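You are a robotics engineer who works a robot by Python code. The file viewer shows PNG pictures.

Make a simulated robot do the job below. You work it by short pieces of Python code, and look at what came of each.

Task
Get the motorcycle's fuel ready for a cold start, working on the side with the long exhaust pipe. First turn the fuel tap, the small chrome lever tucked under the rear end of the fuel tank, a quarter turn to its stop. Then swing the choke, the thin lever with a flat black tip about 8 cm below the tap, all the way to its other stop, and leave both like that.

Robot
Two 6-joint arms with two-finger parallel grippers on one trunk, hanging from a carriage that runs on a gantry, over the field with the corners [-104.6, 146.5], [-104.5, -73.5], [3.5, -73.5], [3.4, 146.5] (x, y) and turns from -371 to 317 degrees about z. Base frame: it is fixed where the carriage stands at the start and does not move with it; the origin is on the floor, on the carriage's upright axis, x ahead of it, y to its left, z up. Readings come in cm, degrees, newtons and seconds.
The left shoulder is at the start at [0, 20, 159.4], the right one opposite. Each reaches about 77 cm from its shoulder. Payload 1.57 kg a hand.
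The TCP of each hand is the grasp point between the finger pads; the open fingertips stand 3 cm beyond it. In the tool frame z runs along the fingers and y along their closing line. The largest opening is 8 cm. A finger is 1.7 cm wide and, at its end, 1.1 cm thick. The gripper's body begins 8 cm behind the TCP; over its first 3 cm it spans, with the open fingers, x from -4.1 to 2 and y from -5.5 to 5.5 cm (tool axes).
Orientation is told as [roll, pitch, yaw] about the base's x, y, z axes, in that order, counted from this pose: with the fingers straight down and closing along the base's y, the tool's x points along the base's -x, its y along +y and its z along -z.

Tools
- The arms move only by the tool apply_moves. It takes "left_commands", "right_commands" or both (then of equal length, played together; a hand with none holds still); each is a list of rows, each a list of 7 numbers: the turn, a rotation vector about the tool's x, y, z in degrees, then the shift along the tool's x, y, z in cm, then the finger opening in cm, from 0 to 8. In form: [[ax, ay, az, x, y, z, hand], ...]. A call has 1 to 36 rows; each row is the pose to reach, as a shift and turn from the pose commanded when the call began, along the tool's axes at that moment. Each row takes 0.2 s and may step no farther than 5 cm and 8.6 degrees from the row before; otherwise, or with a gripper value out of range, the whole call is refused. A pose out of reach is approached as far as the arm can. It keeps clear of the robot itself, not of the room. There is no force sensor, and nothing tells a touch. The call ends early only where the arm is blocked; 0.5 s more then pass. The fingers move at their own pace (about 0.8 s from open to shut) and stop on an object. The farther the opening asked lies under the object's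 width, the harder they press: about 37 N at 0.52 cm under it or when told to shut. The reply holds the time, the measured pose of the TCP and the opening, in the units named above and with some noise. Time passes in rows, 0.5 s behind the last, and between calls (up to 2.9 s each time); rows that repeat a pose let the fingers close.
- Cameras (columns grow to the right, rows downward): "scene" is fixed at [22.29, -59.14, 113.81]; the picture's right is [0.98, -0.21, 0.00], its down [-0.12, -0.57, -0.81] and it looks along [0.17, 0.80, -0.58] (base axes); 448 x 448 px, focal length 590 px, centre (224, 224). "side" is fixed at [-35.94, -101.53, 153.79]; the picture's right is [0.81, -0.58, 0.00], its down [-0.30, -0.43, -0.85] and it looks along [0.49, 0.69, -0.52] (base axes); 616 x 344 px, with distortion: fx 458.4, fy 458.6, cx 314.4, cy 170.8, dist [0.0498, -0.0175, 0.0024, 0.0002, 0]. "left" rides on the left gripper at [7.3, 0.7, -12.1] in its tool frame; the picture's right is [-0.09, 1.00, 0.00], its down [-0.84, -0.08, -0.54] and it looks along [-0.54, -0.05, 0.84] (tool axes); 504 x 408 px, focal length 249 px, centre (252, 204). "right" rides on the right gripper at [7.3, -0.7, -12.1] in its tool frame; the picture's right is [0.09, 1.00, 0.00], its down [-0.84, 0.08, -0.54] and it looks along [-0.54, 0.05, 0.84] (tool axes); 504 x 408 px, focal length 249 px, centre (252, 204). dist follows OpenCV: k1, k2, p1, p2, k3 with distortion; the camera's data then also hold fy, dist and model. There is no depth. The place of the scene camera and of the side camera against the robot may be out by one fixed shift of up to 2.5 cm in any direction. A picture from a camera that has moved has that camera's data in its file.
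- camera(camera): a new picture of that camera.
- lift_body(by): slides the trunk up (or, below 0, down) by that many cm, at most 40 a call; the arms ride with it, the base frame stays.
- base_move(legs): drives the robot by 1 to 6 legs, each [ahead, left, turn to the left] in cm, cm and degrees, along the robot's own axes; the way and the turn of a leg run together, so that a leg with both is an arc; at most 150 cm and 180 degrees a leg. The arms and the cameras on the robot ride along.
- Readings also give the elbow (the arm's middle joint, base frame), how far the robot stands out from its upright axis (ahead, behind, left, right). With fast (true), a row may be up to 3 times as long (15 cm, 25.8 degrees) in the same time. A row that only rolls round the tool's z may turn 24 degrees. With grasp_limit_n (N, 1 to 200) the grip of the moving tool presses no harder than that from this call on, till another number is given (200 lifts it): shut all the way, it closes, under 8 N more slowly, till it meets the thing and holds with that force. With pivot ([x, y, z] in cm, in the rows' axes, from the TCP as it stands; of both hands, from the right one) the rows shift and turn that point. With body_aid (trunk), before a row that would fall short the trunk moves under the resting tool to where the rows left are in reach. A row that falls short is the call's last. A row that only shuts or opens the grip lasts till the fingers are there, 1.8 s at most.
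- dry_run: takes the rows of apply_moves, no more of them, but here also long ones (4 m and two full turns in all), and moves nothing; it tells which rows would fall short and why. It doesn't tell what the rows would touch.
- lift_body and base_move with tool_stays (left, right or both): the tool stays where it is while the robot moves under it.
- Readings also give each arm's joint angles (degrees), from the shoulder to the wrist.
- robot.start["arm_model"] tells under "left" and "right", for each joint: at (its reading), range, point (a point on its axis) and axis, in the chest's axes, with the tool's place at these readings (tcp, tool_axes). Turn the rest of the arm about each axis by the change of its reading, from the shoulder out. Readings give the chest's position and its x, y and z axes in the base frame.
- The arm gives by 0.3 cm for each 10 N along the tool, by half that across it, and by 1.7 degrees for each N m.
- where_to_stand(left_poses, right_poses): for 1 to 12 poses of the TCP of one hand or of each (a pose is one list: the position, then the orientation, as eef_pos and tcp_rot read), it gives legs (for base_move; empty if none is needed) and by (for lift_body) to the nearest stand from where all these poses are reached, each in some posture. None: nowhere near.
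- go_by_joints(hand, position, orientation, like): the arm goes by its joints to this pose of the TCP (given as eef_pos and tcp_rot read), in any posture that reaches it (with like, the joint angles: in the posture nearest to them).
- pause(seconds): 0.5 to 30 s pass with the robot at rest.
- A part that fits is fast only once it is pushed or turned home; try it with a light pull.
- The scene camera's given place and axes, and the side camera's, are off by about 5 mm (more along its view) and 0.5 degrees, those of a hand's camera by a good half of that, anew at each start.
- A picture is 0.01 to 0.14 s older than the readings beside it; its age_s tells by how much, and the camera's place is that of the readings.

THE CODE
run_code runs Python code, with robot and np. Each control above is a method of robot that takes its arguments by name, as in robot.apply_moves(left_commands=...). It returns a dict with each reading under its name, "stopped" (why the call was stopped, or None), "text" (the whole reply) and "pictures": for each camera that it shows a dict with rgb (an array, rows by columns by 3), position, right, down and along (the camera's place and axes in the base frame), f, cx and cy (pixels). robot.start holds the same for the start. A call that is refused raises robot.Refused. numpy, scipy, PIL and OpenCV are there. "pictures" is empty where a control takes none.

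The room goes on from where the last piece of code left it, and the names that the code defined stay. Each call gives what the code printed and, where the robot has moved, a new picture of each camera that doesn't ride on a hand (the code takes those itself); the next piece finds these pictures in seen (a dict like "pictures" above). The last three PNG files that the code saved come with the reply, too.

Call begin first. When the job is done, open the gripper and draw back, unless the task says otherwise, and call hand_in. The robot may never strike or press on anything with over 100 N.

Request:
begin()

```text
The code runs in /workdir/runs/start0.
clock: 0.0
left_eef_pos: [22.89, 19.92, 90.38]
left_tcp_rot: [0.1, 0.0, 0.0]
left_opening: 8.0
left_joint angles: [0.0, 5.0, 0.0, 48.5, 0.0, -53.5, 0.0]
left_elbow: [6.3, 20.11, 129.44]
right_eef_pos: [20.31, -18.56, 90.32]
right_tcp_rot: [0.0, 0.0, 0.0]
right_opening: 8.0
right_joint angles: [-4.1, -0.5, 0.0, 55.5, 0.0, -55.0, 4.1]
right_elbow: [3.17, -19.75, 128.89]
trunk travel left (down, up): [-59.3, 4.3]
robot x, y, heading: [0.04, -0.02, 0.2]
stands out: [29.1, 9.4, 26.3, 26.7]
chest position: [0.0, -0.07, 159.43]
chest axes: [[1.0, 0.0, 0.0], [0.0, 1.0, 0.0], [0.0, 0.0, 1.0]]
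at 0 s; pictures: scene, side
```

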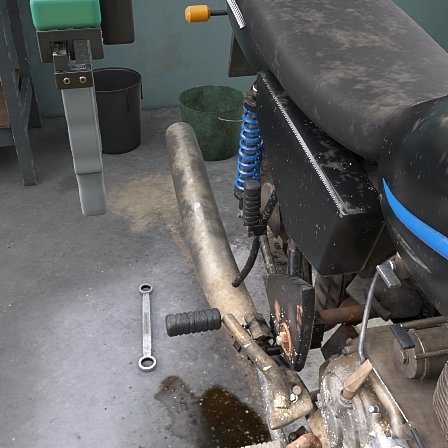

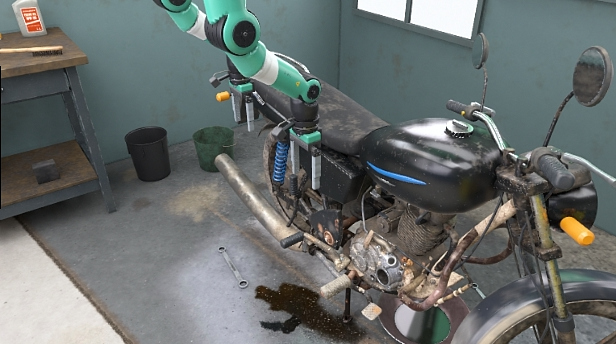

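```python
from PIL import Image
import json
print(robot.start.keys())
print(json.dumps(robot.start['arm_model'],default=str))
def sv(a,name,s=1,box=None):
    im=Image.fromarray(a)
    if box: im=im.crop(box)
    if s!=1: im=im.resize((int(im.width*s),int(im.height*s)),Image.LANCZOS)
    im.save(name)
P=robot.start['pictures']
for k,v in P.items(): print(k,{a:b for a,b in v.items() if a!='rgb'})
sv(P['scene']['rgb'],'a.png',4,(250,180,448,448))
sv(P['side']['rgb'],'b.png',5,(280,120,480,320))
r=robot.camera(camera='right'); sv(r['pictures']['right']['rgb'],'c.png',2)
print(r['text'])
```

```text
dict_keys(['stopped', 'text', 'clock', 'left_eef_pos', 'left_tcp_rot', 'left_opening', 'left_joint angles', 'left_elbow', 'right_eef_pos', 'right_tcp_rot', 'right_opening', 'right_joint angles', 'right_elbow', 'trunk travel left (down, up)', 'robot x, y, heading', 'stands out', 'chest position', 'chest axes', 'pictures', 'arm_model'])
{"left": {"at": [-0.01, 5.02, 0.0, 48.51, -0.01, -53.52, 0.0], "range": [[-107.0, 107.0], [-66.0, 124.0], [0.0, 0.0], [2.0, 147.0], [-164.0, 164.0], [-55.0, 115.0], [-172.0, 172.0]], "point": [[0.0, 19.96, 9.52], [0.0, 19.96, 0.0], [0.79, 19.96, -9.05], [5.98, 19.96, -29.88], [10.04, 19.95, -37.04], [22.9, 19.95, -46.54], [22.9, 19.95, -53.54]], "axis": [[0.0, 0.0, 1.0], [-0.0002, -1.0, 0.0], [0.0, 0.0, 0.0], [-0.0002, -1.0, 0.0], [-0.8042, 0.0002, 0.5944], [-0.0003, -1.0, -0.0001], [-0.0001, -0.0001, 1.0]], "slides": [false, false, false, false, false, false, false], "tcp": [22.9, 19.95, -69.04], "tool_axes": [[-1.0, 0.0003, -0.0001], [0.0003, 1.0, 0.0001], [0.0001, 0.0001, -1.0]]}, "right": {"at": [-4.09, -0.53, 0.0, 55.54, -0.01, -55.0, 4.09], "range": [[-107.0, 107.0], [-66.0, 124.0], [0.0, 0.0], [2.0, 147.0], [-164.0, 164.0], [-55.0, 115.0], [-172.0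, 172.0]], "point": [[0.0, -19.96, 9.52], [0.0, -19.96, 0.0], [-0.08, -19.96, -9.08], [3.05, -19.74, -30.32], [7.29, -19.44, -37.37], [20.35, -18.5, -46.54], [20.35, -18.5, -53.54]], "axis": [[0.0, 0.0, -1.0], [0.0713, -0.9975, 0.0], [0.0, 0.0, 0.0], [0.0713, -0.9975, 0.0], [0.8171, 0.0584, -0.5735], [0.0714, -0.9974, 0.0001], [0.0001, -0.0001, -1.0]], "slides": [false, false, false, false, false, false, false], "tcp": [20.35, -18.5, -69.04], "tool_axes": [[-1.0, 0.0, -0.0001], [0.0, 1.0, -0.0001], [0.0001, -0.0001, -1.0]]}}
scene {'position': array([ 22.29, -59.14, 113.81]), 'right': array([ 0.9771, -0.2127,  0.    ]), 'down': array([-0.1236, -0.5676, -0.814 ]), 'along': array([ 0.1732,  0.7953, -0.5809]), 'f': 589.6, 'cx': 224.0, 'cy': 224.0, 'age_s': 0.022}
right {'position': array([ 13.13, -19.08, 102.47]), 'right': array([-0.0916,  0.9958, -0.001 ]), 'down': array([0.8371, 0.0775, 0.5416]), 'along': array([ 0.5394,  0.0488, -0.8406]), 'f': 248.9, 'cx': 252.0, 'cy': 204.0, 'age_s': 0.046}
left {'position': array([ 15.65,  20.59, 102.49]), 'right': array([9.140e-02, 9.958e-01, 7.000e-04]), 'down': array([ 0.8363, -0.0772,  0.5427]), 'along': array([ 0.5405, -0.049 , -0.8399]), 'f': 248.9, 'cx': 252.0, 'cy': 204.0, 'age_s': 0.05}
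side {'position': array([ -35.94, -101.53,  153.79]), 'right': array([ 0.8142, -0.5806,  0.    ]), 'down': array([-0.3034, -0.4256, -0.8525]), 'along': array([ 0.495 ,  0.6942, -0.5227]), 'f': 458.4, 'cx': 314.4, 'cy': 170.8, 'fy': 458.6, 'dist': array([ 0.0498, -0.0175,  0.0024,  0.0002,  0.    ]), 'model': 'radial', 'age_s': 0.053}
taken
at 0 s; pictures: a.png, b.png, c.png
```

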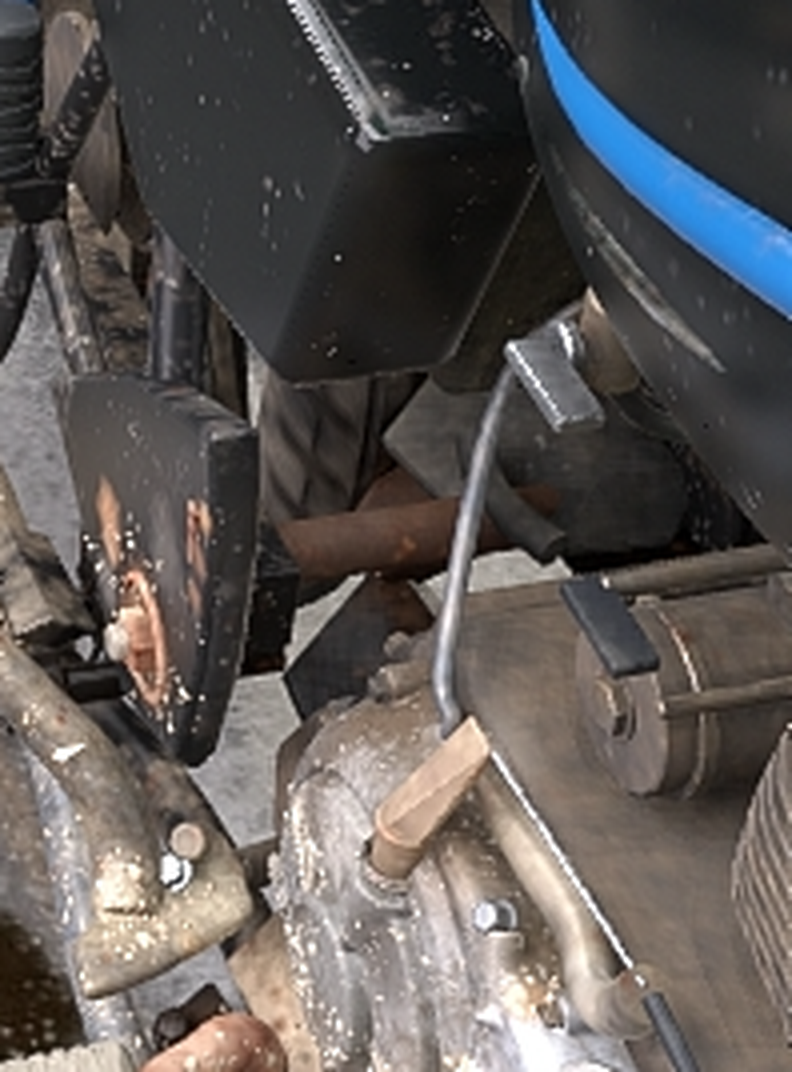

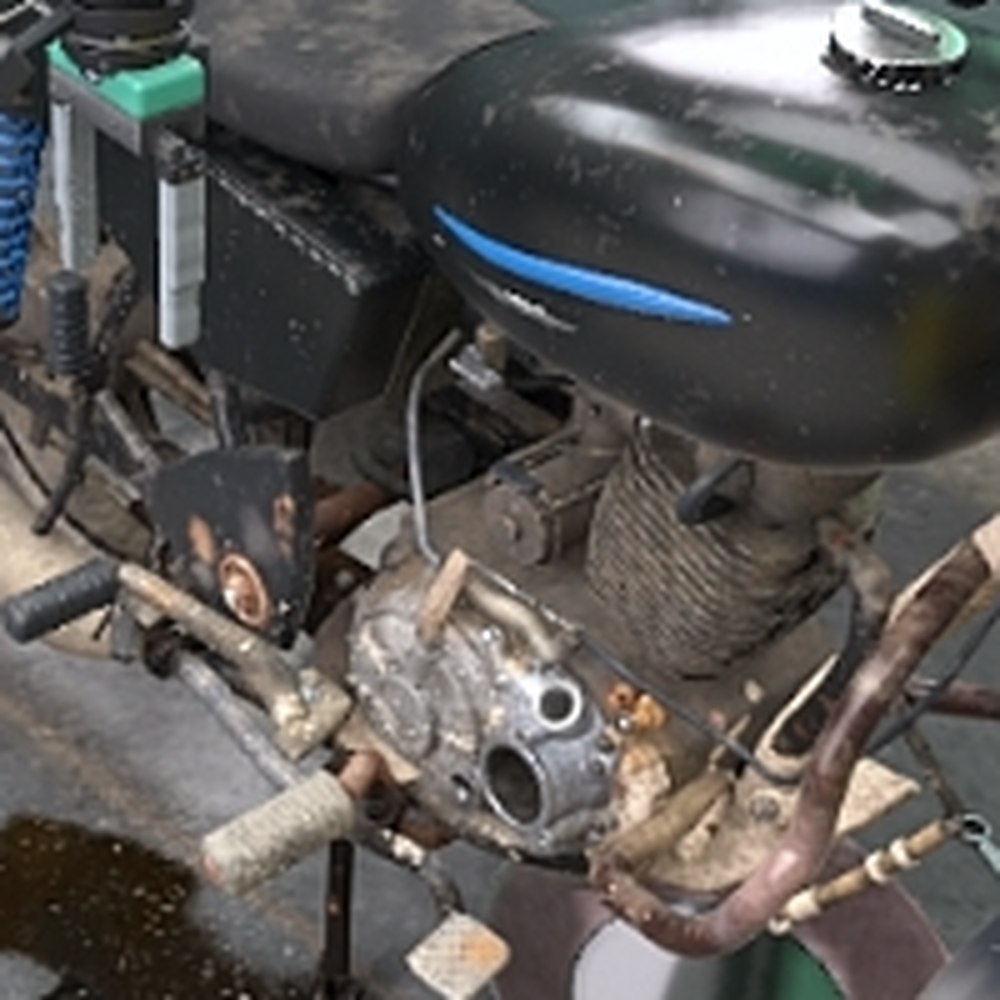

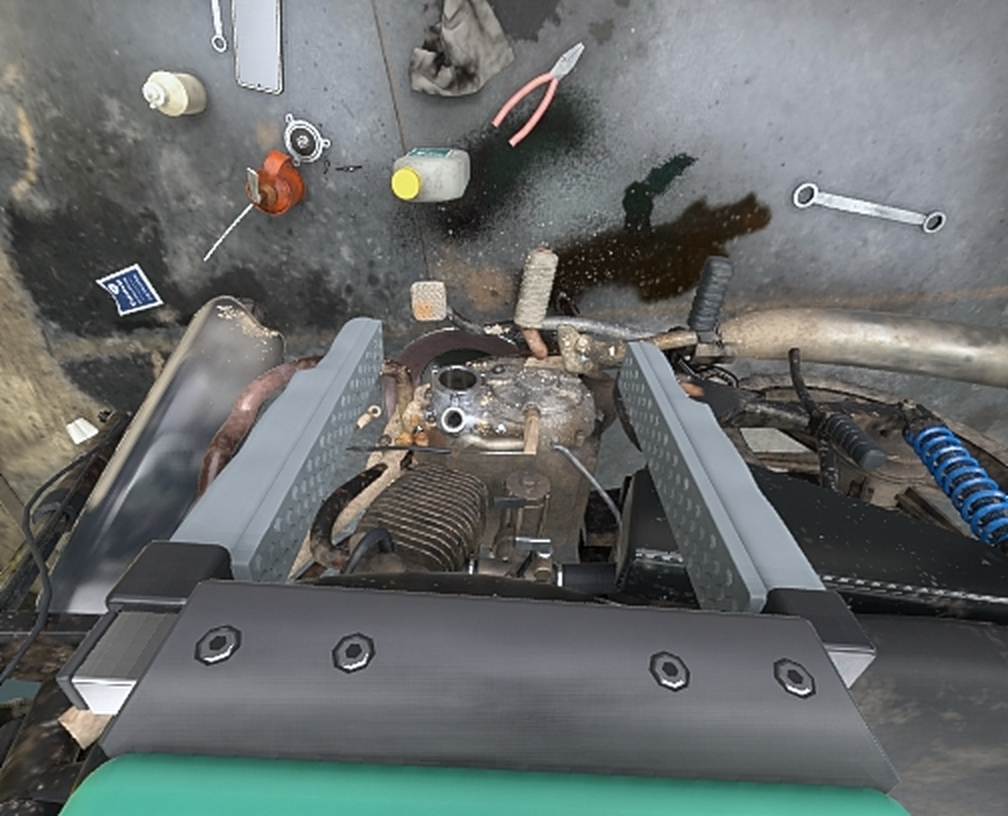

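```python
import cv2
from scipy.spatial.transform import Rotation as Rot
np.set_printoptions(precision=2,suppress=True,linewidth=150)
def ray(c,u,v):
    if 'dist' in c:
        K=np.array([[c['f'],0,c['cx']],[0,c['fy'],c['cy']],[0,0,1]])
        x,y=cv2.undistortPoints(np.array([[[u,v]]],float),K,np.array(c['dist']))[0,0]
    else: x,y=(u-c['cx'])/c['f'],(v-c['cy'])/c['f']
    d=np.array(c['along'])+x*np.array(c['right'])+y*np.array(c['down'])
    return np.array(c['position']),d/np.linalg.norm(d)
def proj(c,p):
    d=np.array(p,float)-c['position']; z=d@c['along']; x=d@c['right']/z; y=d@c['down']/z
    if 'dist' in c:
        k1,k2,p1,p2,k3=c['dist']; r2=x*x+y*y; s=1+k1*r2+k2*r2*r2
        x,y=x*s+2*p1*x*y+p2*(r2+2*x*x),y*s+p1*(r2+2*y*y)+2*p2*x*y
    return np.array([c['cx']+c['f']*x,c['cy']+c.get('fy',c['f'])*y])
def tri(obs,v=True):
    A=np.zeros((3,3));b=np.zeros(3)
    for c,u,w in obs:
        o,d=ray(c,u,w);M=np.eye(3)-np.outer(d,d);A+=M;b+=M@o
    p=np.linalg.solve(A,b)
    if v: print(p,[ (proj(c,p)-[u,w]).round(1).tolist() for c,u,w in obs])
    return p
R0=r['pictures']['right']
tap=tri([(P['scene'],388.75,275),(P['side'],375,193.6),(R0,267,273)])
chk=tri([(P['scene'],402.5,336),(P['side'],382,215),(R0,255,251)])
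print('footpeg',tri([(P['side'],280+215/5,120+865/5),(R0,272,126)]))
print('rear peg',tri([(P['scene'],168,324),(P['side'],282,244),(R0,360,130)]))
print('dipstick',tri([(P['scene'],250+478/4,180+735/4),(P['side'],280+458/5,120+555/5),(R0,265,226)]))
sv(R0['rgb'],'c.png',6,(200,170,350,310))
l=robot.camera(camera='left'); sv(l['pictures']['left']['rgb'],'d.png',2)
```

```text
[ 51.64 -12.43  69.  ] [[-2.9, 3.7], [-0.5, 1.1], [0.8, 4.9]]
[ 53.73 -14.55  60.75] [[-3.9, 3.1], [-0.2, 1.0], [0.6, 4.1]]
[ 30.87 -12.41  36.94] [[-0.8, 0.2], [-0.5, 0.9]]
footpeg [ 30.87 -12.41  36.94]
[27.22  6.42 47.53] [[-2.8, 4.0], [0.4, -0.8], [1.3, 1.7]]
rear peg [27.22  6.42 47.53]
[ 51.65 -12.23  53.6 ] [[-2.9, 3.2], [-0.5, 0.5], [0.4, 3.2]]
dipstick [ 51.65 -12.23  53.6 ]
at 0 s; pictures: c.png, d.png
```

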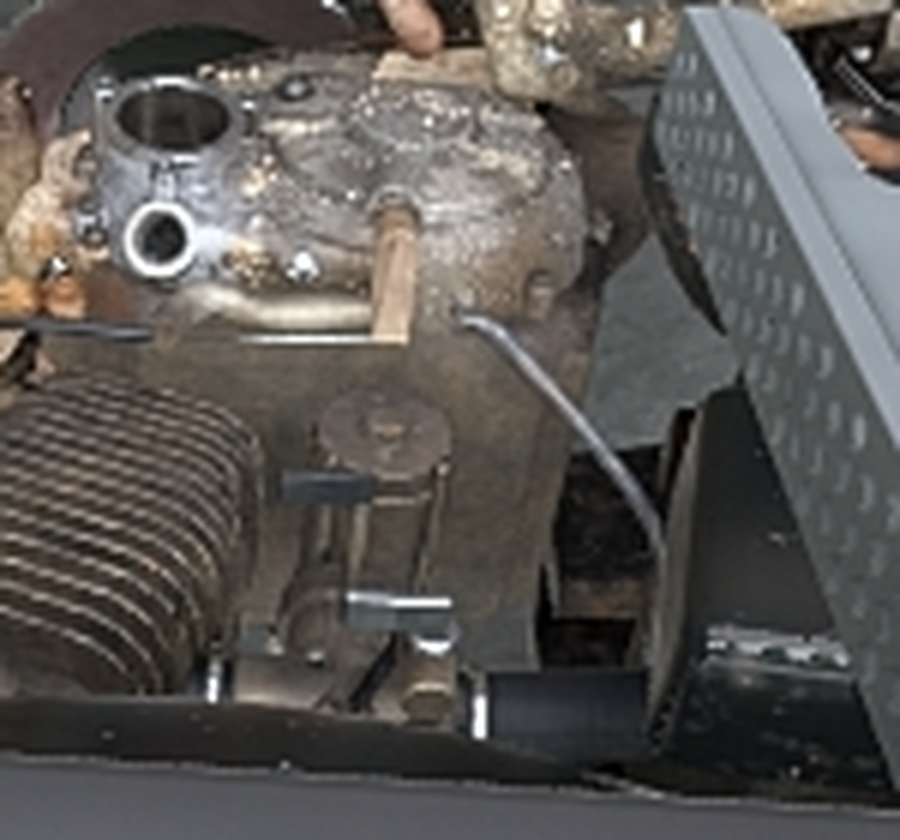

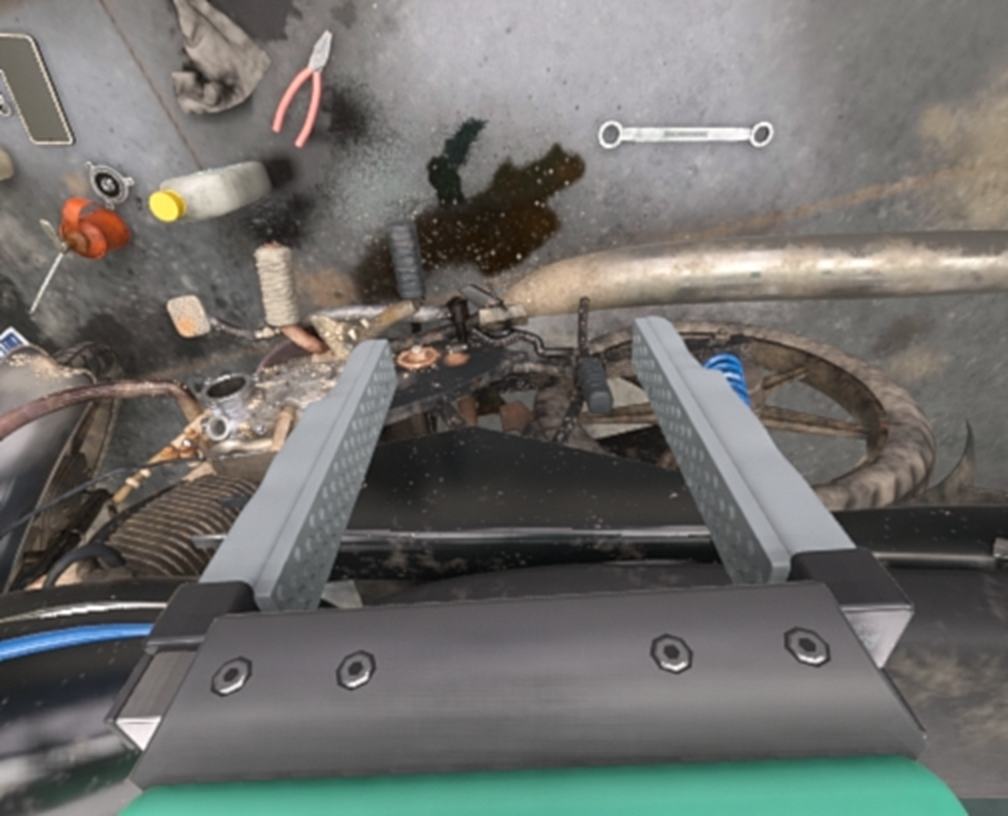

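```python
RZ=np.diag([-1.,1,-1])
S={'r':l}
def toR(e): return Rot.from_euler('xyz',e,degrees=True).as_matrix()@RZ
def toE(R): return Rot.from_matrix(R@RZ).as_euler('xyz',degrees=True)
def upd(r):
    if 'right_eef_pos' in r: S['r']=r
    return r
S['r']=robot.start
def pose(h):
    r=S['r']; return np.array(r[h+'_eef_pos'],float),toR(r[h+'_tcp_rot'])
def show(r=None):
    r=r or S['r']
    for k in ['stopped','clock','left_eef_pos','left_tcp_rot','left_joint angles','right_eef_pos','right_tcp_rot','right_opening','right_joint angles','right_elbow','chest position','robot x, y, heading']: print(k,r.get(k))
def rows_for(h,poses,op):
    p0,R0=pose(h); out=[]
    for i,(p,R) in enumerate(poses):
        o=op[i] if hasattr(op,'__len__') else op
        out.append([*np.degrees(Rot.from_matrix(R0.T@R).as_rotvec()),*(R0.T@(np.array(p)-p0)),o])
    return [[float(x) for x in r] for r in out]
def interp(p0,R0,p,R,step=3,astep=6,n=None):
    rv=Rot.from_matrix(R0.T@R).as_rotvec()
    n=n or max(1,int(np.ceil(max(np.linalg.norm(np.array(p)-p0)/step,np.degrees(np.linalg.norm(rv))/astep))))
    return [(p0+(np.array(p)-p0)*t,R0@Rot.from_rotvec(rv*t).as_matrix()) for t in np.arange(1,n+1)/n]
OP={'left':8,'right':8}
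def go(h,p,R=None,op=None,step=3,astep=6,dry=False,hold=1,**kw):
    p0,R0=pose(h)
    if R is None: R=R0
    if op is None: op=OP[h]
    ps=interp(p0,R0,p,R,step,astep); ps+= [ps[-1]]*hold
    rows=rows_for(h,ps,op)
    if dry:
        d=robot.dry_run(**{h+'_commands':rows}); print(d['text']); return d
    OP[h]=op
    r=upd(robot.apply_moves(**{h+'_commands':rows},**kw))
    p1,R1=pose(h)
    print(h,'at',p1,'err',p1-p,'ang',round(np.degrees(Rot.from_matrix(R1.T@R).magnitude()),2),'open',r[h+'_opening'],'stopped',r['stopped'],'q',r[h+'_joint angles'])
    return r
r=upd(robot.base_move(legs=[[-25,0,0]])); print(r['text'])
Rf=toR([0,-90,0])
print(Rf)
go('right',[20,-18,115],Rf,dry=True)
go('left',[15,22,120],Rf,dry=True)
```

```text
clock: 2.0
left_eef_pos: [-1.77, 19.87, 90.34]
left_tcp_rot: [0.0, 0.0, -0.4]
left_opening: 8.0
left_joint angles: [0.0, 5.0, 0.0, 48.5, 0.0, -53.5, 0.0]
left_elbow: [-18.6, 19.97, 129.51]
right_eef_pos: [-4.72, -18.43, 90.35]
right_tcp_rot: [0.0, 0.0, -0.3]
right_opening: 8.0
right_joint angles: [-4.1, -0.5, 0.0, 55.5, 0.0, -55.0, 4.1]
right_elbow: [-21.75, -19.64, 128.92]
trunk travel left (down, up): [-59.3, 4.3]
robot x, y, heading: [-24.64, -0.25, -0.2]
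stands out: [29.1, 9.4, 26.3, 26.7]
chest position: [-24.85, 0.08, 159.41]
chest axes: [[1.0, -0.0071, 0.0], [0.0071, 1.0, 0.0], [0.0, 0.0, 1.0]]
[[-0.  0.  1.]
 [ 0.  1.  0.]
 [-1.  0. -0.]]
right hand would fall short: row 13, 16, 17 (row 13: the arm can't take that pose from this posture; short by 1.8 cm and 5.0 degrees; another posture of the arm reaches the last pose; with body_aid the robot looks for a place from which the rows are in reach)
every row is in reach
at 2 s; pictures: scene, side
```

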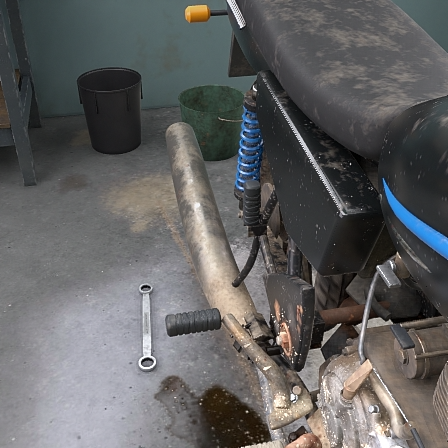

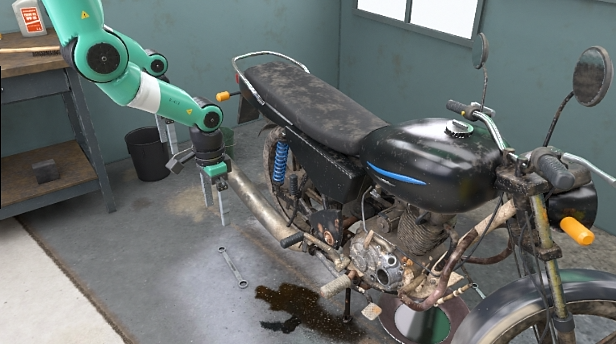

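```python
from scipy.optimize import least_squares
AM=robot.start['arm_model']
def fk(h,q,chest=None,axes=None,pts=False):
    m=AM[h]; R=np.eye(3); t=np.zeros(3); J=[]
    for i in range(7):
        a=np.array(m['axis'][i]); p=np.array(m['point'][i]); J.append(R@p+t)
        if np.linalg.norm(a)<.5: continue
        Ri=Rot.from_rotvec(a/np.linalg.norm(a)*np.radians(q[i]-m['at'][i])).as_matrix()
        t=t+R@(p-Ri@p); R=R@Ri
    c=np.array(S['r']['chest position'] if chest is None else chest,float)
    A=np.array(S['r']['chest axes'] if axes is None else axes,float)
    out=(c+A@(R@np.array(m['tcp'])+t),A@R@np.array(m['tool_axes']))
    return (*out,[c+A@j for j in J]) if pts else out
def ik(h,p,R,q0,chest=None,axes=None):
    idx=[0,1,3,4,5,6]; rg=np.array(AM[h]['range'])[idx]
    def f(x):
        q=np.zeros(7);q[idx]=x;a,b=fk(h,q,chest,axes)
        return np.r_[a-p,20*Rot.from_matrix(b.T@R).as_rotvec()]
    s=least_squares(f,np.clip(np.array(q0,float)[idx],rg[:,0]+.01,rg[:,1]-.01),bounds=(rg[:,0],rg[:,1]))
    q=np.zeros(7);q[idx]=s.x;return q,np.linalg.norm(s.fun)
for h in ['left','right']: print(fk(h,S['r'][h+'_joint angles'])[0],pose(h)[0])
I=np.eye(3)
for name,p,ch in [('tap',[51,-12.4,69],[0,0,108]),('tap',[51,-12.4,69],[0,7.6,108]),('choke',[54,-14.5,61],[2,5,101]),('look',[35,-12.4,69],[-15,0,108])]:
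    for roll in [0,90,-90,180]:
        R=Rf@Rot.from_euler('z',roll,degrees=True).as_matrix()
        print(name,ch,roll,R[:,0],*ik('right',np.array(p),R,[0,10,0,45,0,30,np.clip(-roll,-170,170)],ch,I))
go('left',[17,20,118],Rf)
qt=[0,12,0,45,0,33,0]
p,R=fk('right',qt); print(p,toE(R))
r=upd(robot.go_by_joints(hand='right',position=p.tolist(),orientation=toE(R).tolist(),like=qt)); show()
```

```text
[-2.11 20.19 90.36] [-1.77 19.87 90.34]
[ -4.36 -18.27  90.37] [ -4.72 -18.43  90.35]
tap [0, 0, 108] 0 [-0.  0. -1.] [-14.84   8.41   0.    66.01  44.59  21.4  -42.56] 1.6059698283174959e-13
tap [0, 0, 108] 90 [-0.  1. -0.] [-14.85   8.41   0.    66.02  44.66  21.4   47.38] 2.9100796238692194e-14
tap [0, 0, 108] -90 [-0. -1. -0.] [-13.78   5.43   0.    79.53  98.6   12.79 172.  ] 2.6741771146832423
tap [0, 0, 108] 180 [0. 0. 1.] [  -6.57    6.73    0.     70.13   -7.13   11.96 -172.  ] 3.0712412994056844
tap [0, 7.6, 108] 0 [-0.  0. -1.] [ 0.09  6.28  0.   68.86 -0.37 14.87  0.35] 2.977341610179641e-13
tap [0, 7.6, 108] 90 [-0.  1. -0.] [ 0.09  6.28  0.   68.87 -0.29 14.86 90.27] 5.65220213789676e-12
tap [0, 7.6, 108] -90 [-0. -1. -0.] [  1.98   5.99   0.    70.09 164.   -13.85 105.52] 0.7098407099281812
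tap [0, 7.6, 108] 180 [0. 0. 1.] [   1.09    6.19    0.     69.23   -8.13   14.55 -172.  ] 0.3626061578352222
choke [2, 5, 101] 0 [-0.  0. -1.] [-0.88  9.5   0.   61.86  2.75 18.67 -2.61] 1.5930014250349324e-14
choke [2, 5, 101] 90 [-0.  1. -0.] [-0.89  9.5   0.   61.87  2.81 18.65 87.33] 5.054080359285091e-12
choke [2, 5, 101] -90 [-0. -1. -0.] [  1.85   8.9    0.    64.07 164.   -16.73 105.3 ] 1.067836823191446
choke [2, 5, 101] 180 [0. 0. 1.] [   0.82    9.28    0.     62.66   -8.09   17.92 -172.  ] 0.6433279132780608
look [-15, 0, 108] 0 [-0.  0. -1.] [-15.36   6.33   0.    68.79  46.88  21.27 -44.87] 1.0366371215523048e-12
look [-15, 0, 108] 90 [-0.  1. -0.] [-15.37   6.33   0.    68.79  46.95  21.28  45.07] 1.4868196517440144e-14
look [-15, 0, 108] -90 [-0. -1. -0.] [-14.28   3.6    0.    81.57  98.59  13.32 172.  ] 2.609739716440025
look [-15, 0, 108] 180 [0. 0. 1.] [  -6.7     4.68    0.     72.72   -7.17   11.42 -172.  ] 3.099009287752381
left at [ 17.01  19.83 117.98] err [ 0.01 -0.17 -0.02] ang 0.5 open 8.0 stopped None q [0.2, -9.7, 0.0, 80.5, -0.1, 19.1, 0.4]
[ 25.2  -19.52 114.86] [ 23.56 -89.98 -23.16]
stopped None
clock 9.2
left_eef_pos [17.02, 19.84, 117.98]
left_tcp_rot [-53.9, -89.7, 53.7]
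left_joint angles [0.2, -9.7, 0.0, 80.5, -0.2, 19.1, 0.4]
right_eef_pos [25.14, -19.49, 114.83]
right_tcp_rot [-6.4, -89.8, 6.7]
right_opening 8.0
right_joint angles [-0.9, 12.3, 0.0, 44.9, 0.4, 32.6, -0.4]
right_elbow [-15.07, -19.84, 130.55]
chest position [-24.9, 0.08, 159.41]
robot x, y, heading [-24.69, -0.25, -0.2]
at 9 s; pictures: scene, side
```

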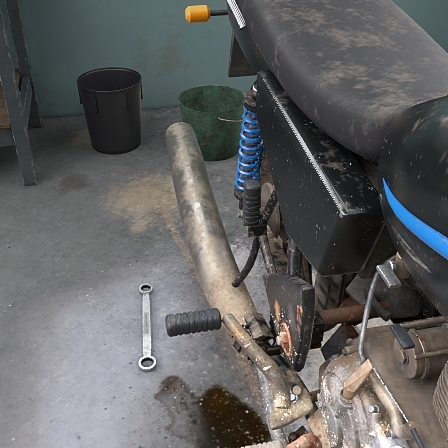

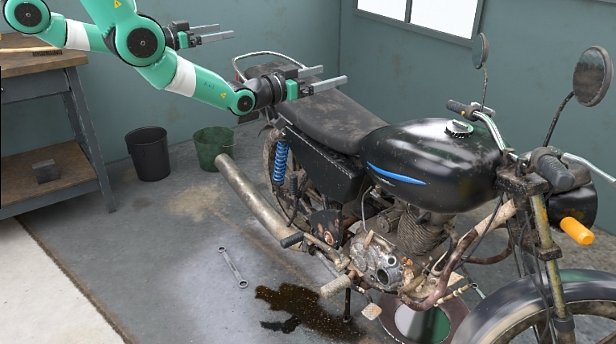

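```python
upd(robot.lift_body(by=-25)); upd(robot.lift_body(by=-21)); upd(robot.base_move(legs=[[0,7,0]])); show()
C={}
def cam(n,key=None,s=2,box=None,name=None):
    r=robot.camera(camera=n); c=r['pictures'][n]
    if key: C[key]=c
    sv(c['rgb'],name or f'{key or n}.png',s,box); return c
cam('right','r1');cam('left','l1')
```

```text
stopped None
clock 17.6
left_eef_pos [17.12, 26.66, 71.94]
left_tcp_rot [42.1, -89.9, -42.3]
left_joint angles [0.2, -9.6, 0.0, 79.8, 0.1, 19.7, -0.1]
right_eef_pos [25.24, -12.63, 68.88]
right_tcp_rot [-9.4, -89.7, 9.7]
right_opening 8.0
right_joint angles [-0.9, 12.7, 0.0, 43.8, 0.5, 33.3, -0.4]
right_elbow [-14.94, -12.88, 84.99]
chest position [-24.86, 7.07, 113.52]
robot x, y, heading [-24.87, 7.36, -0.4]
at 18 s; pictures: scene, side, r1.png, l1.png
```

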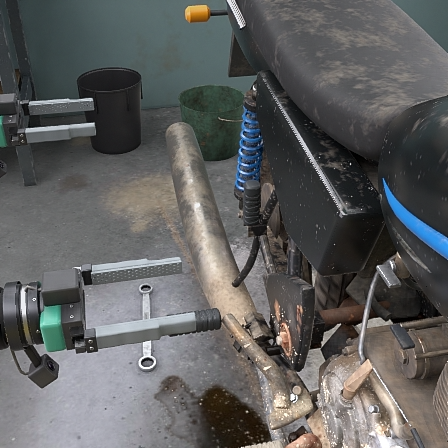

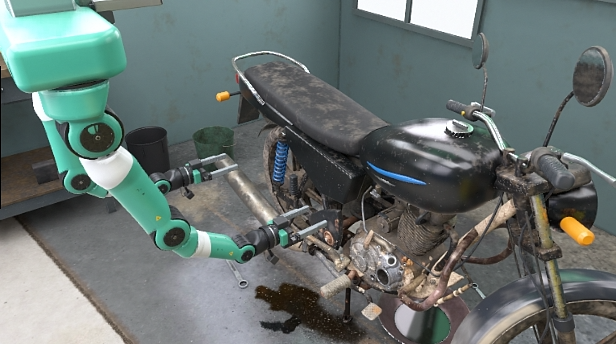

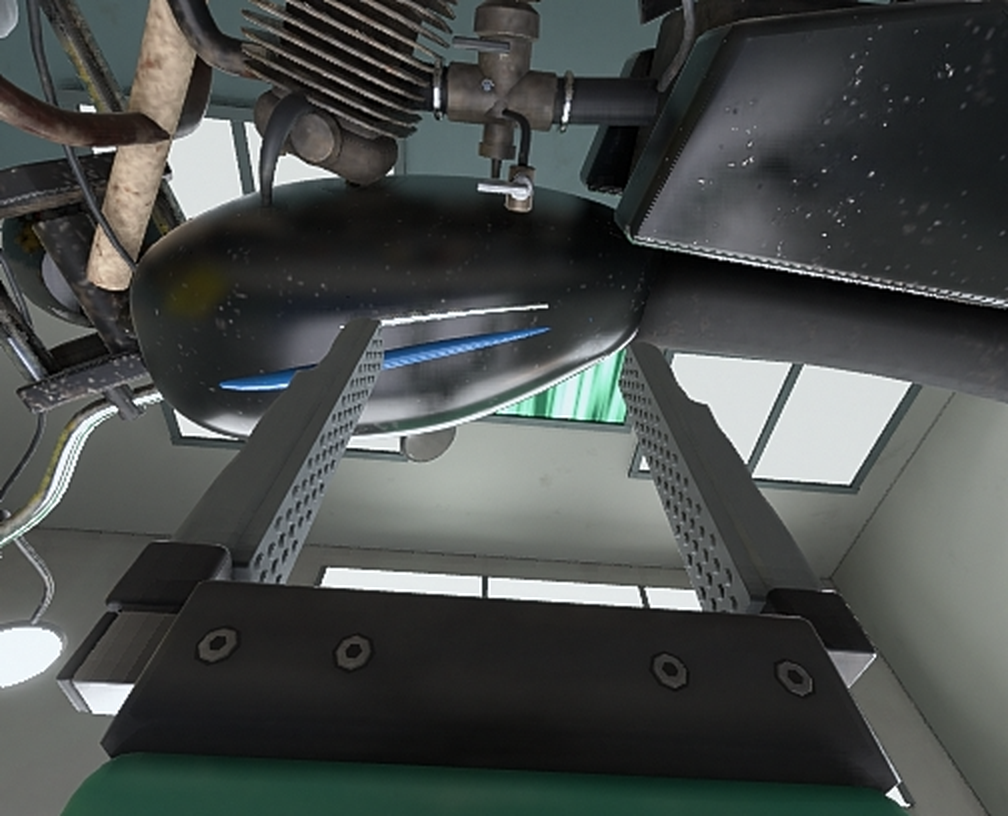

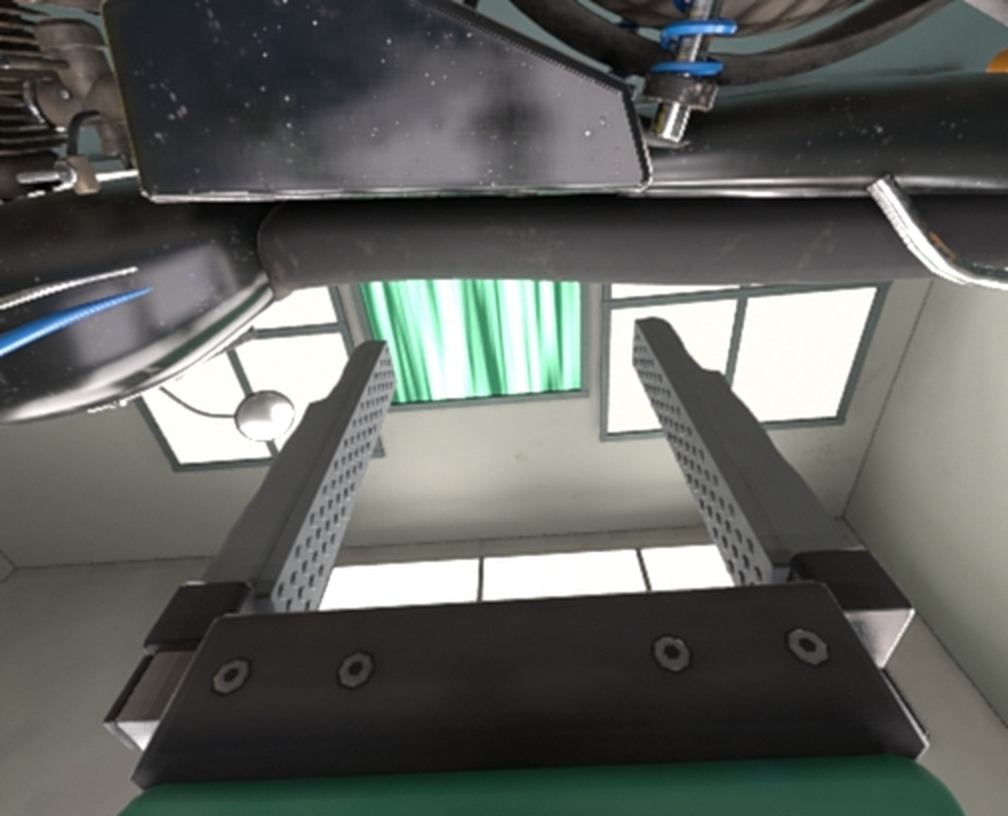

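```python
L0=l['pictures']['left']; C['r0']=R0; C['l0']=L0
print('kick top');tri([(P['scene'],253,185),(P['side'],294,178),(R0,436,229),(L0,300,202)])
print('cover corner');tri([(P['scene'],342.5,214),(R0,318,276),(C['r1'],317,119),(C['l1'],74,99)])
print('tap tip');tri([(R0,258,271.5),(C['r1'],239,93.5),(C['l1'],9,89.5)])
print('tap root');tri([(R0,275,272),(C['r1'],264.5,96)])
print('choke tip');tri([(R0,247,251),(C['r1'],227,21)])
print('stripe end');tri([(P['scene'],384,179),(C['r1'],274,164),(C['l1'],76,145)])
sv(C['r1']['rgb'],'a.png',7,(200,0,350,130))
```

```text
kick top
[46.34 28.32 56.46] [[-2.0, 6.3], [-0.8, -0.3], [2.8, 2.7], [-0.5, 2.4]]
cover corner
[49.82 -2.73 70.09] [[-1.4, 11.3], [1.4, 3.2], [1.1, 2.5], [3.3, 2.4]]
tap tip
[ 51.42 -14.44  67.55] [[-0.3, -0.6], [0.0, -0.8], [1.4, 1.1]]
tap root
[ 51.34 -10.85  67.63] [[0.4, 0.1], [-0.5, -0.1]]
choke tip
[ 53.98 -16.61  59.32] [[-0.3, -0.0], [0.5, 0.1]]
stripe end
[52.03 -7.74 78.52] [[0.6, 8.5], [0.5, 1.8], [3.8, 2.2]]
at 18 s; pictures: a.png
```

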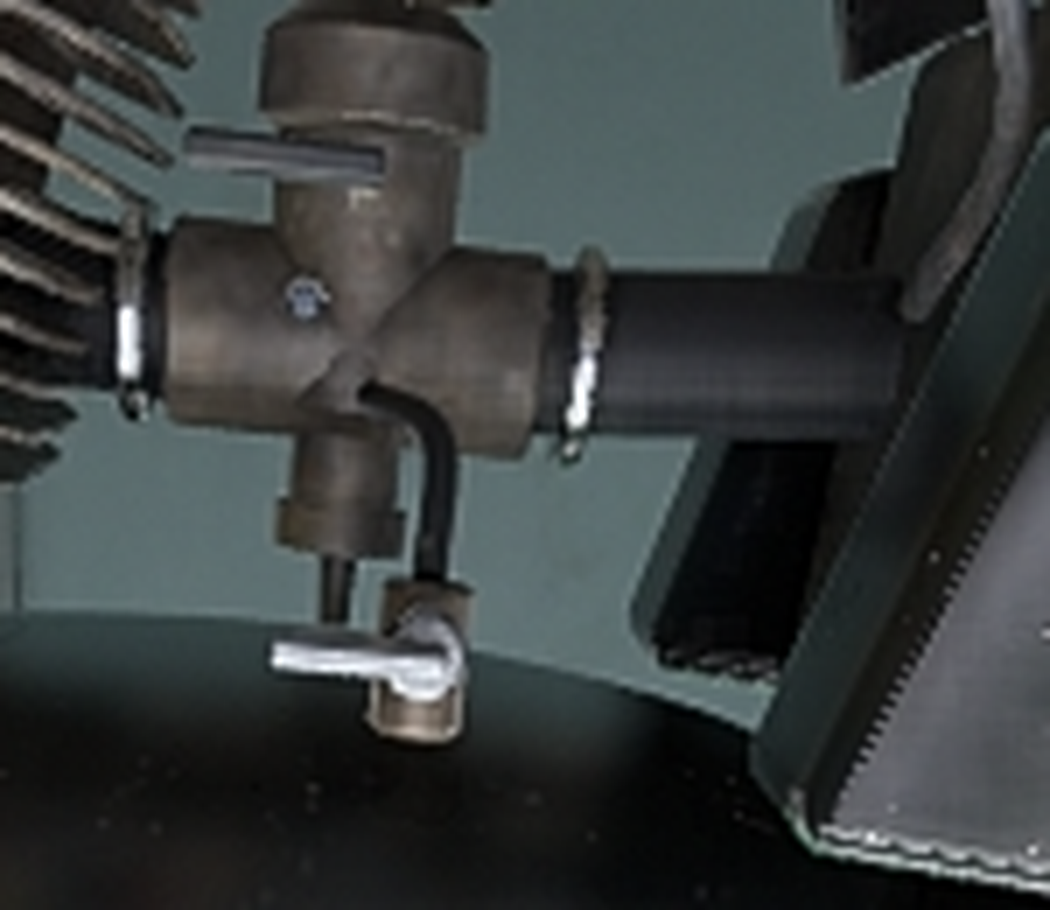

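```python
go('left',[9,27,76],Rf)
upd(robot.lift_body(by=-5))
upd(robot.base_move(legs=[[17,0,0]])); show()
cam('right','r2',2)
sv(C['r2']['rgb'],'a.png',6,(170,0,350,200))
```

```text
left at [ 8.8  27.26 76.14] err [-0.2   0.26  0.14] ang 0.28 open 8.0 stopped None q [1.9, -27.4, 0.0, 103.5, -7.0, 14.0, 6.7]
stopped None
clock 22.3
left_eef_pos [25.71, 26.97, 71.17]
left_tcp_rot [58.9, -89.9, -59.4]
left_joint angles [1.9, -27.4, 0.0, 103.4, -7.1, 14.1, 6.8]
right_eef_pos [41.98, -12.89, 63.98]
right_tcp_rot [-4.4, -89.8, 4.5]
right_opening 8.0
right_joint angles [-0.9, 12.8, 0.0, 43.5, 0.5, 33.5, -0.4]
right_elbow [1.55, -12.96, 79.76]
chest position [-8.17, 6.8, 108.61]
robot x, y, heading [-7.93, 6.99, -0.4]
at 22 s; pictures: scene, side, r2.png, a.png
```

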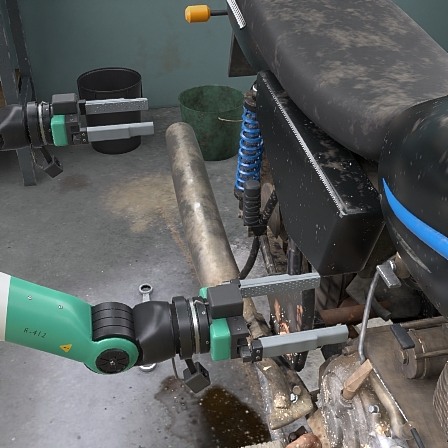

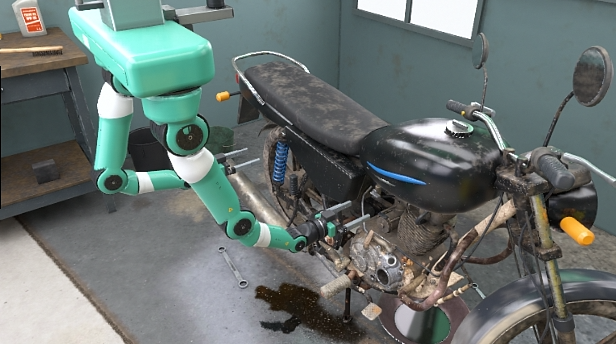

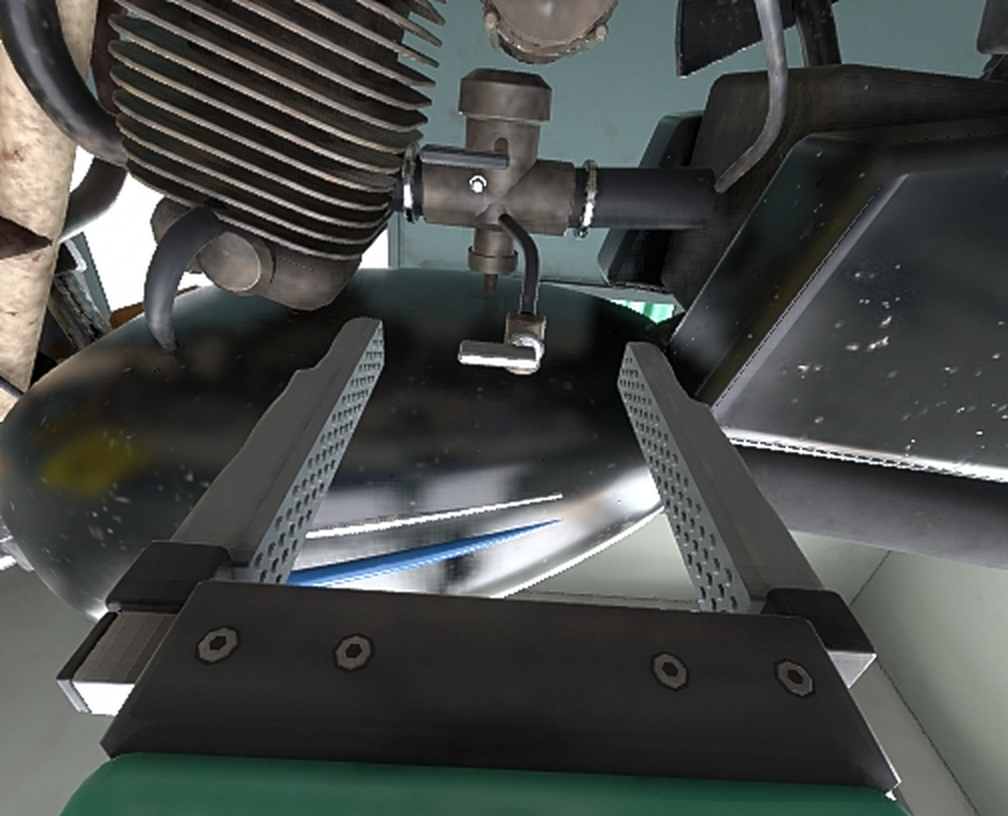

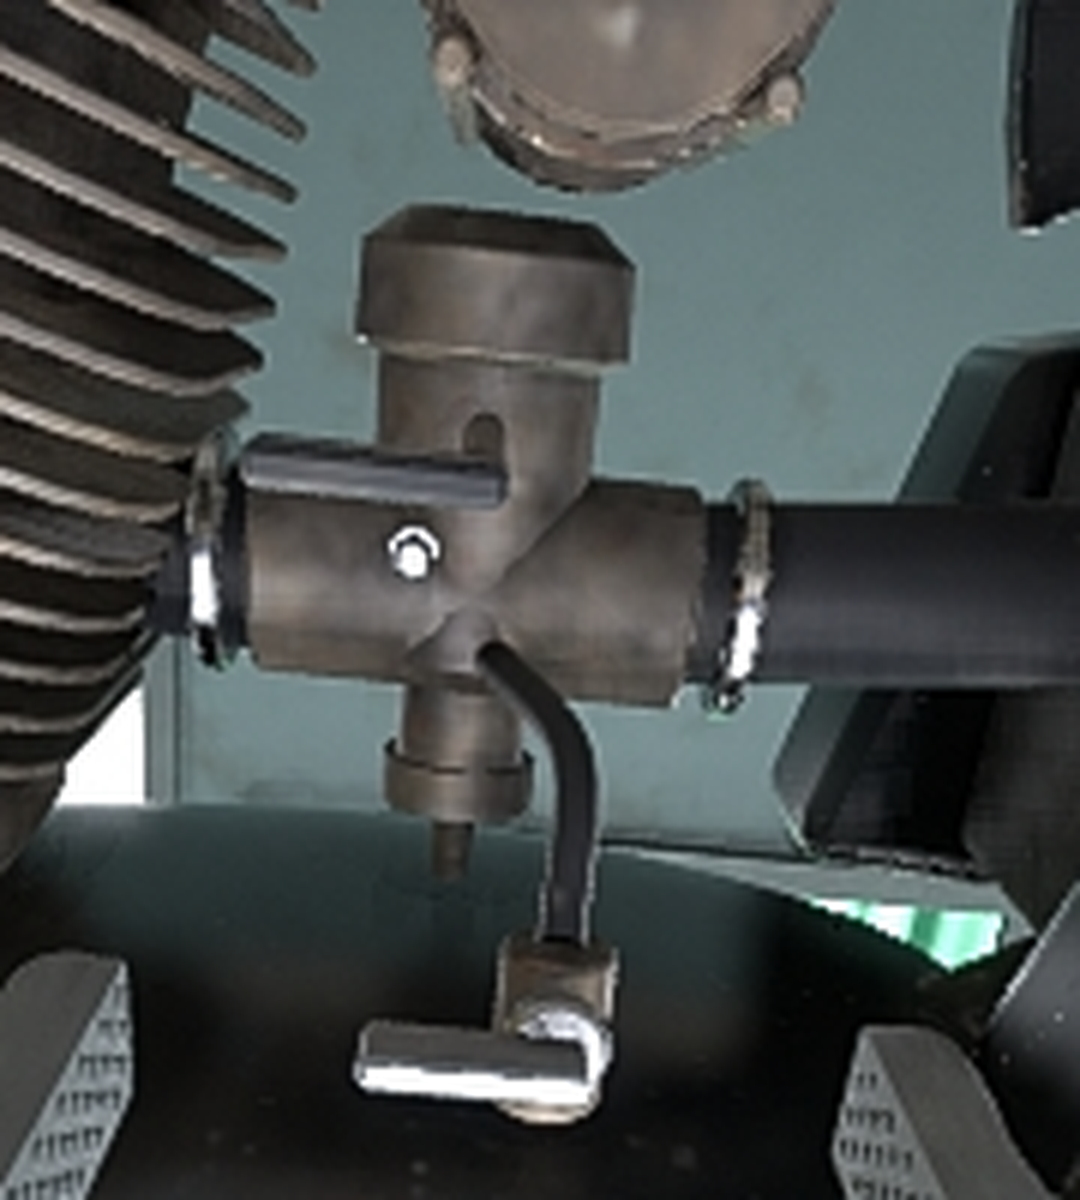

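```python
def Rr(roll,base=None): return (Rf if base is None else base)@Rot.from_euler('z',roll,degrees=True).as_matrix()
go('right',[43,-12.5,66],Rr(-90),hold=3)
c=cam('right','r3',2)
def crop(c,p,w=60,s=8,name='a.png',marks=()):
    u,v=proj(c,p); x0,y0=int(u-w),int(v-w)
    im=np.array(Image.fromarray(c['rgb']).crop((x0,y0,x0+2*w,y0+2*w)).resize((2*w*s,2*w*s),Image.LANCZOS))
    for m in marks:
        a,b=(proj(c,m)-[x0,y0])*s; cv2.circle(im,(int(a),int(b)),3,(255,0,0),-1)
    Image.fromarray(im).save(name); print(name,'origin',x0,y0,'scale',s)
crop(c,[53,-13.5,63.5],70,7,'a.png')
go('right',[43,-12.5,66],Rr(0),hold=0)
go('right',[43,-12.5,66],Rr(90),hold=3)
c=cam('right','r4',2,name='zz.png')
crop(c,[53,-13.5,63.5],70,7,'b.png')
import os; os.remove('zz.png')
```

```text
right at [ 43.01 -12.27  65.77] err [ 0.01  0.23 -0.23] ang 0.25 open 8.0 stopped None q [-2.0, 11.5, 0.0, 51.6, 3.3, 26.8, -92.9]
a.png origin 208 58 scale 7
right at [ 43.09 -12.89  66.09] err [ 0.09 -0.39  0.09] ang 0.45 open 8.0 stopped None q [-1.0, 11.4, 0.0, 51.9, 0.8, 27.2, -0.8]
right at [ 42.9  -12.33  66.  ] err [-0.1   0.17  0.  ] ang 0.33 open 8.0 stopped None q [-2.1, 10.8, 0.0, 53.2, 3.6, 25.7, 86.9]
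b.png origin 154 79 scale 7
at 34 s; pictures: scene, side, r3.png, a.png, b.png
```

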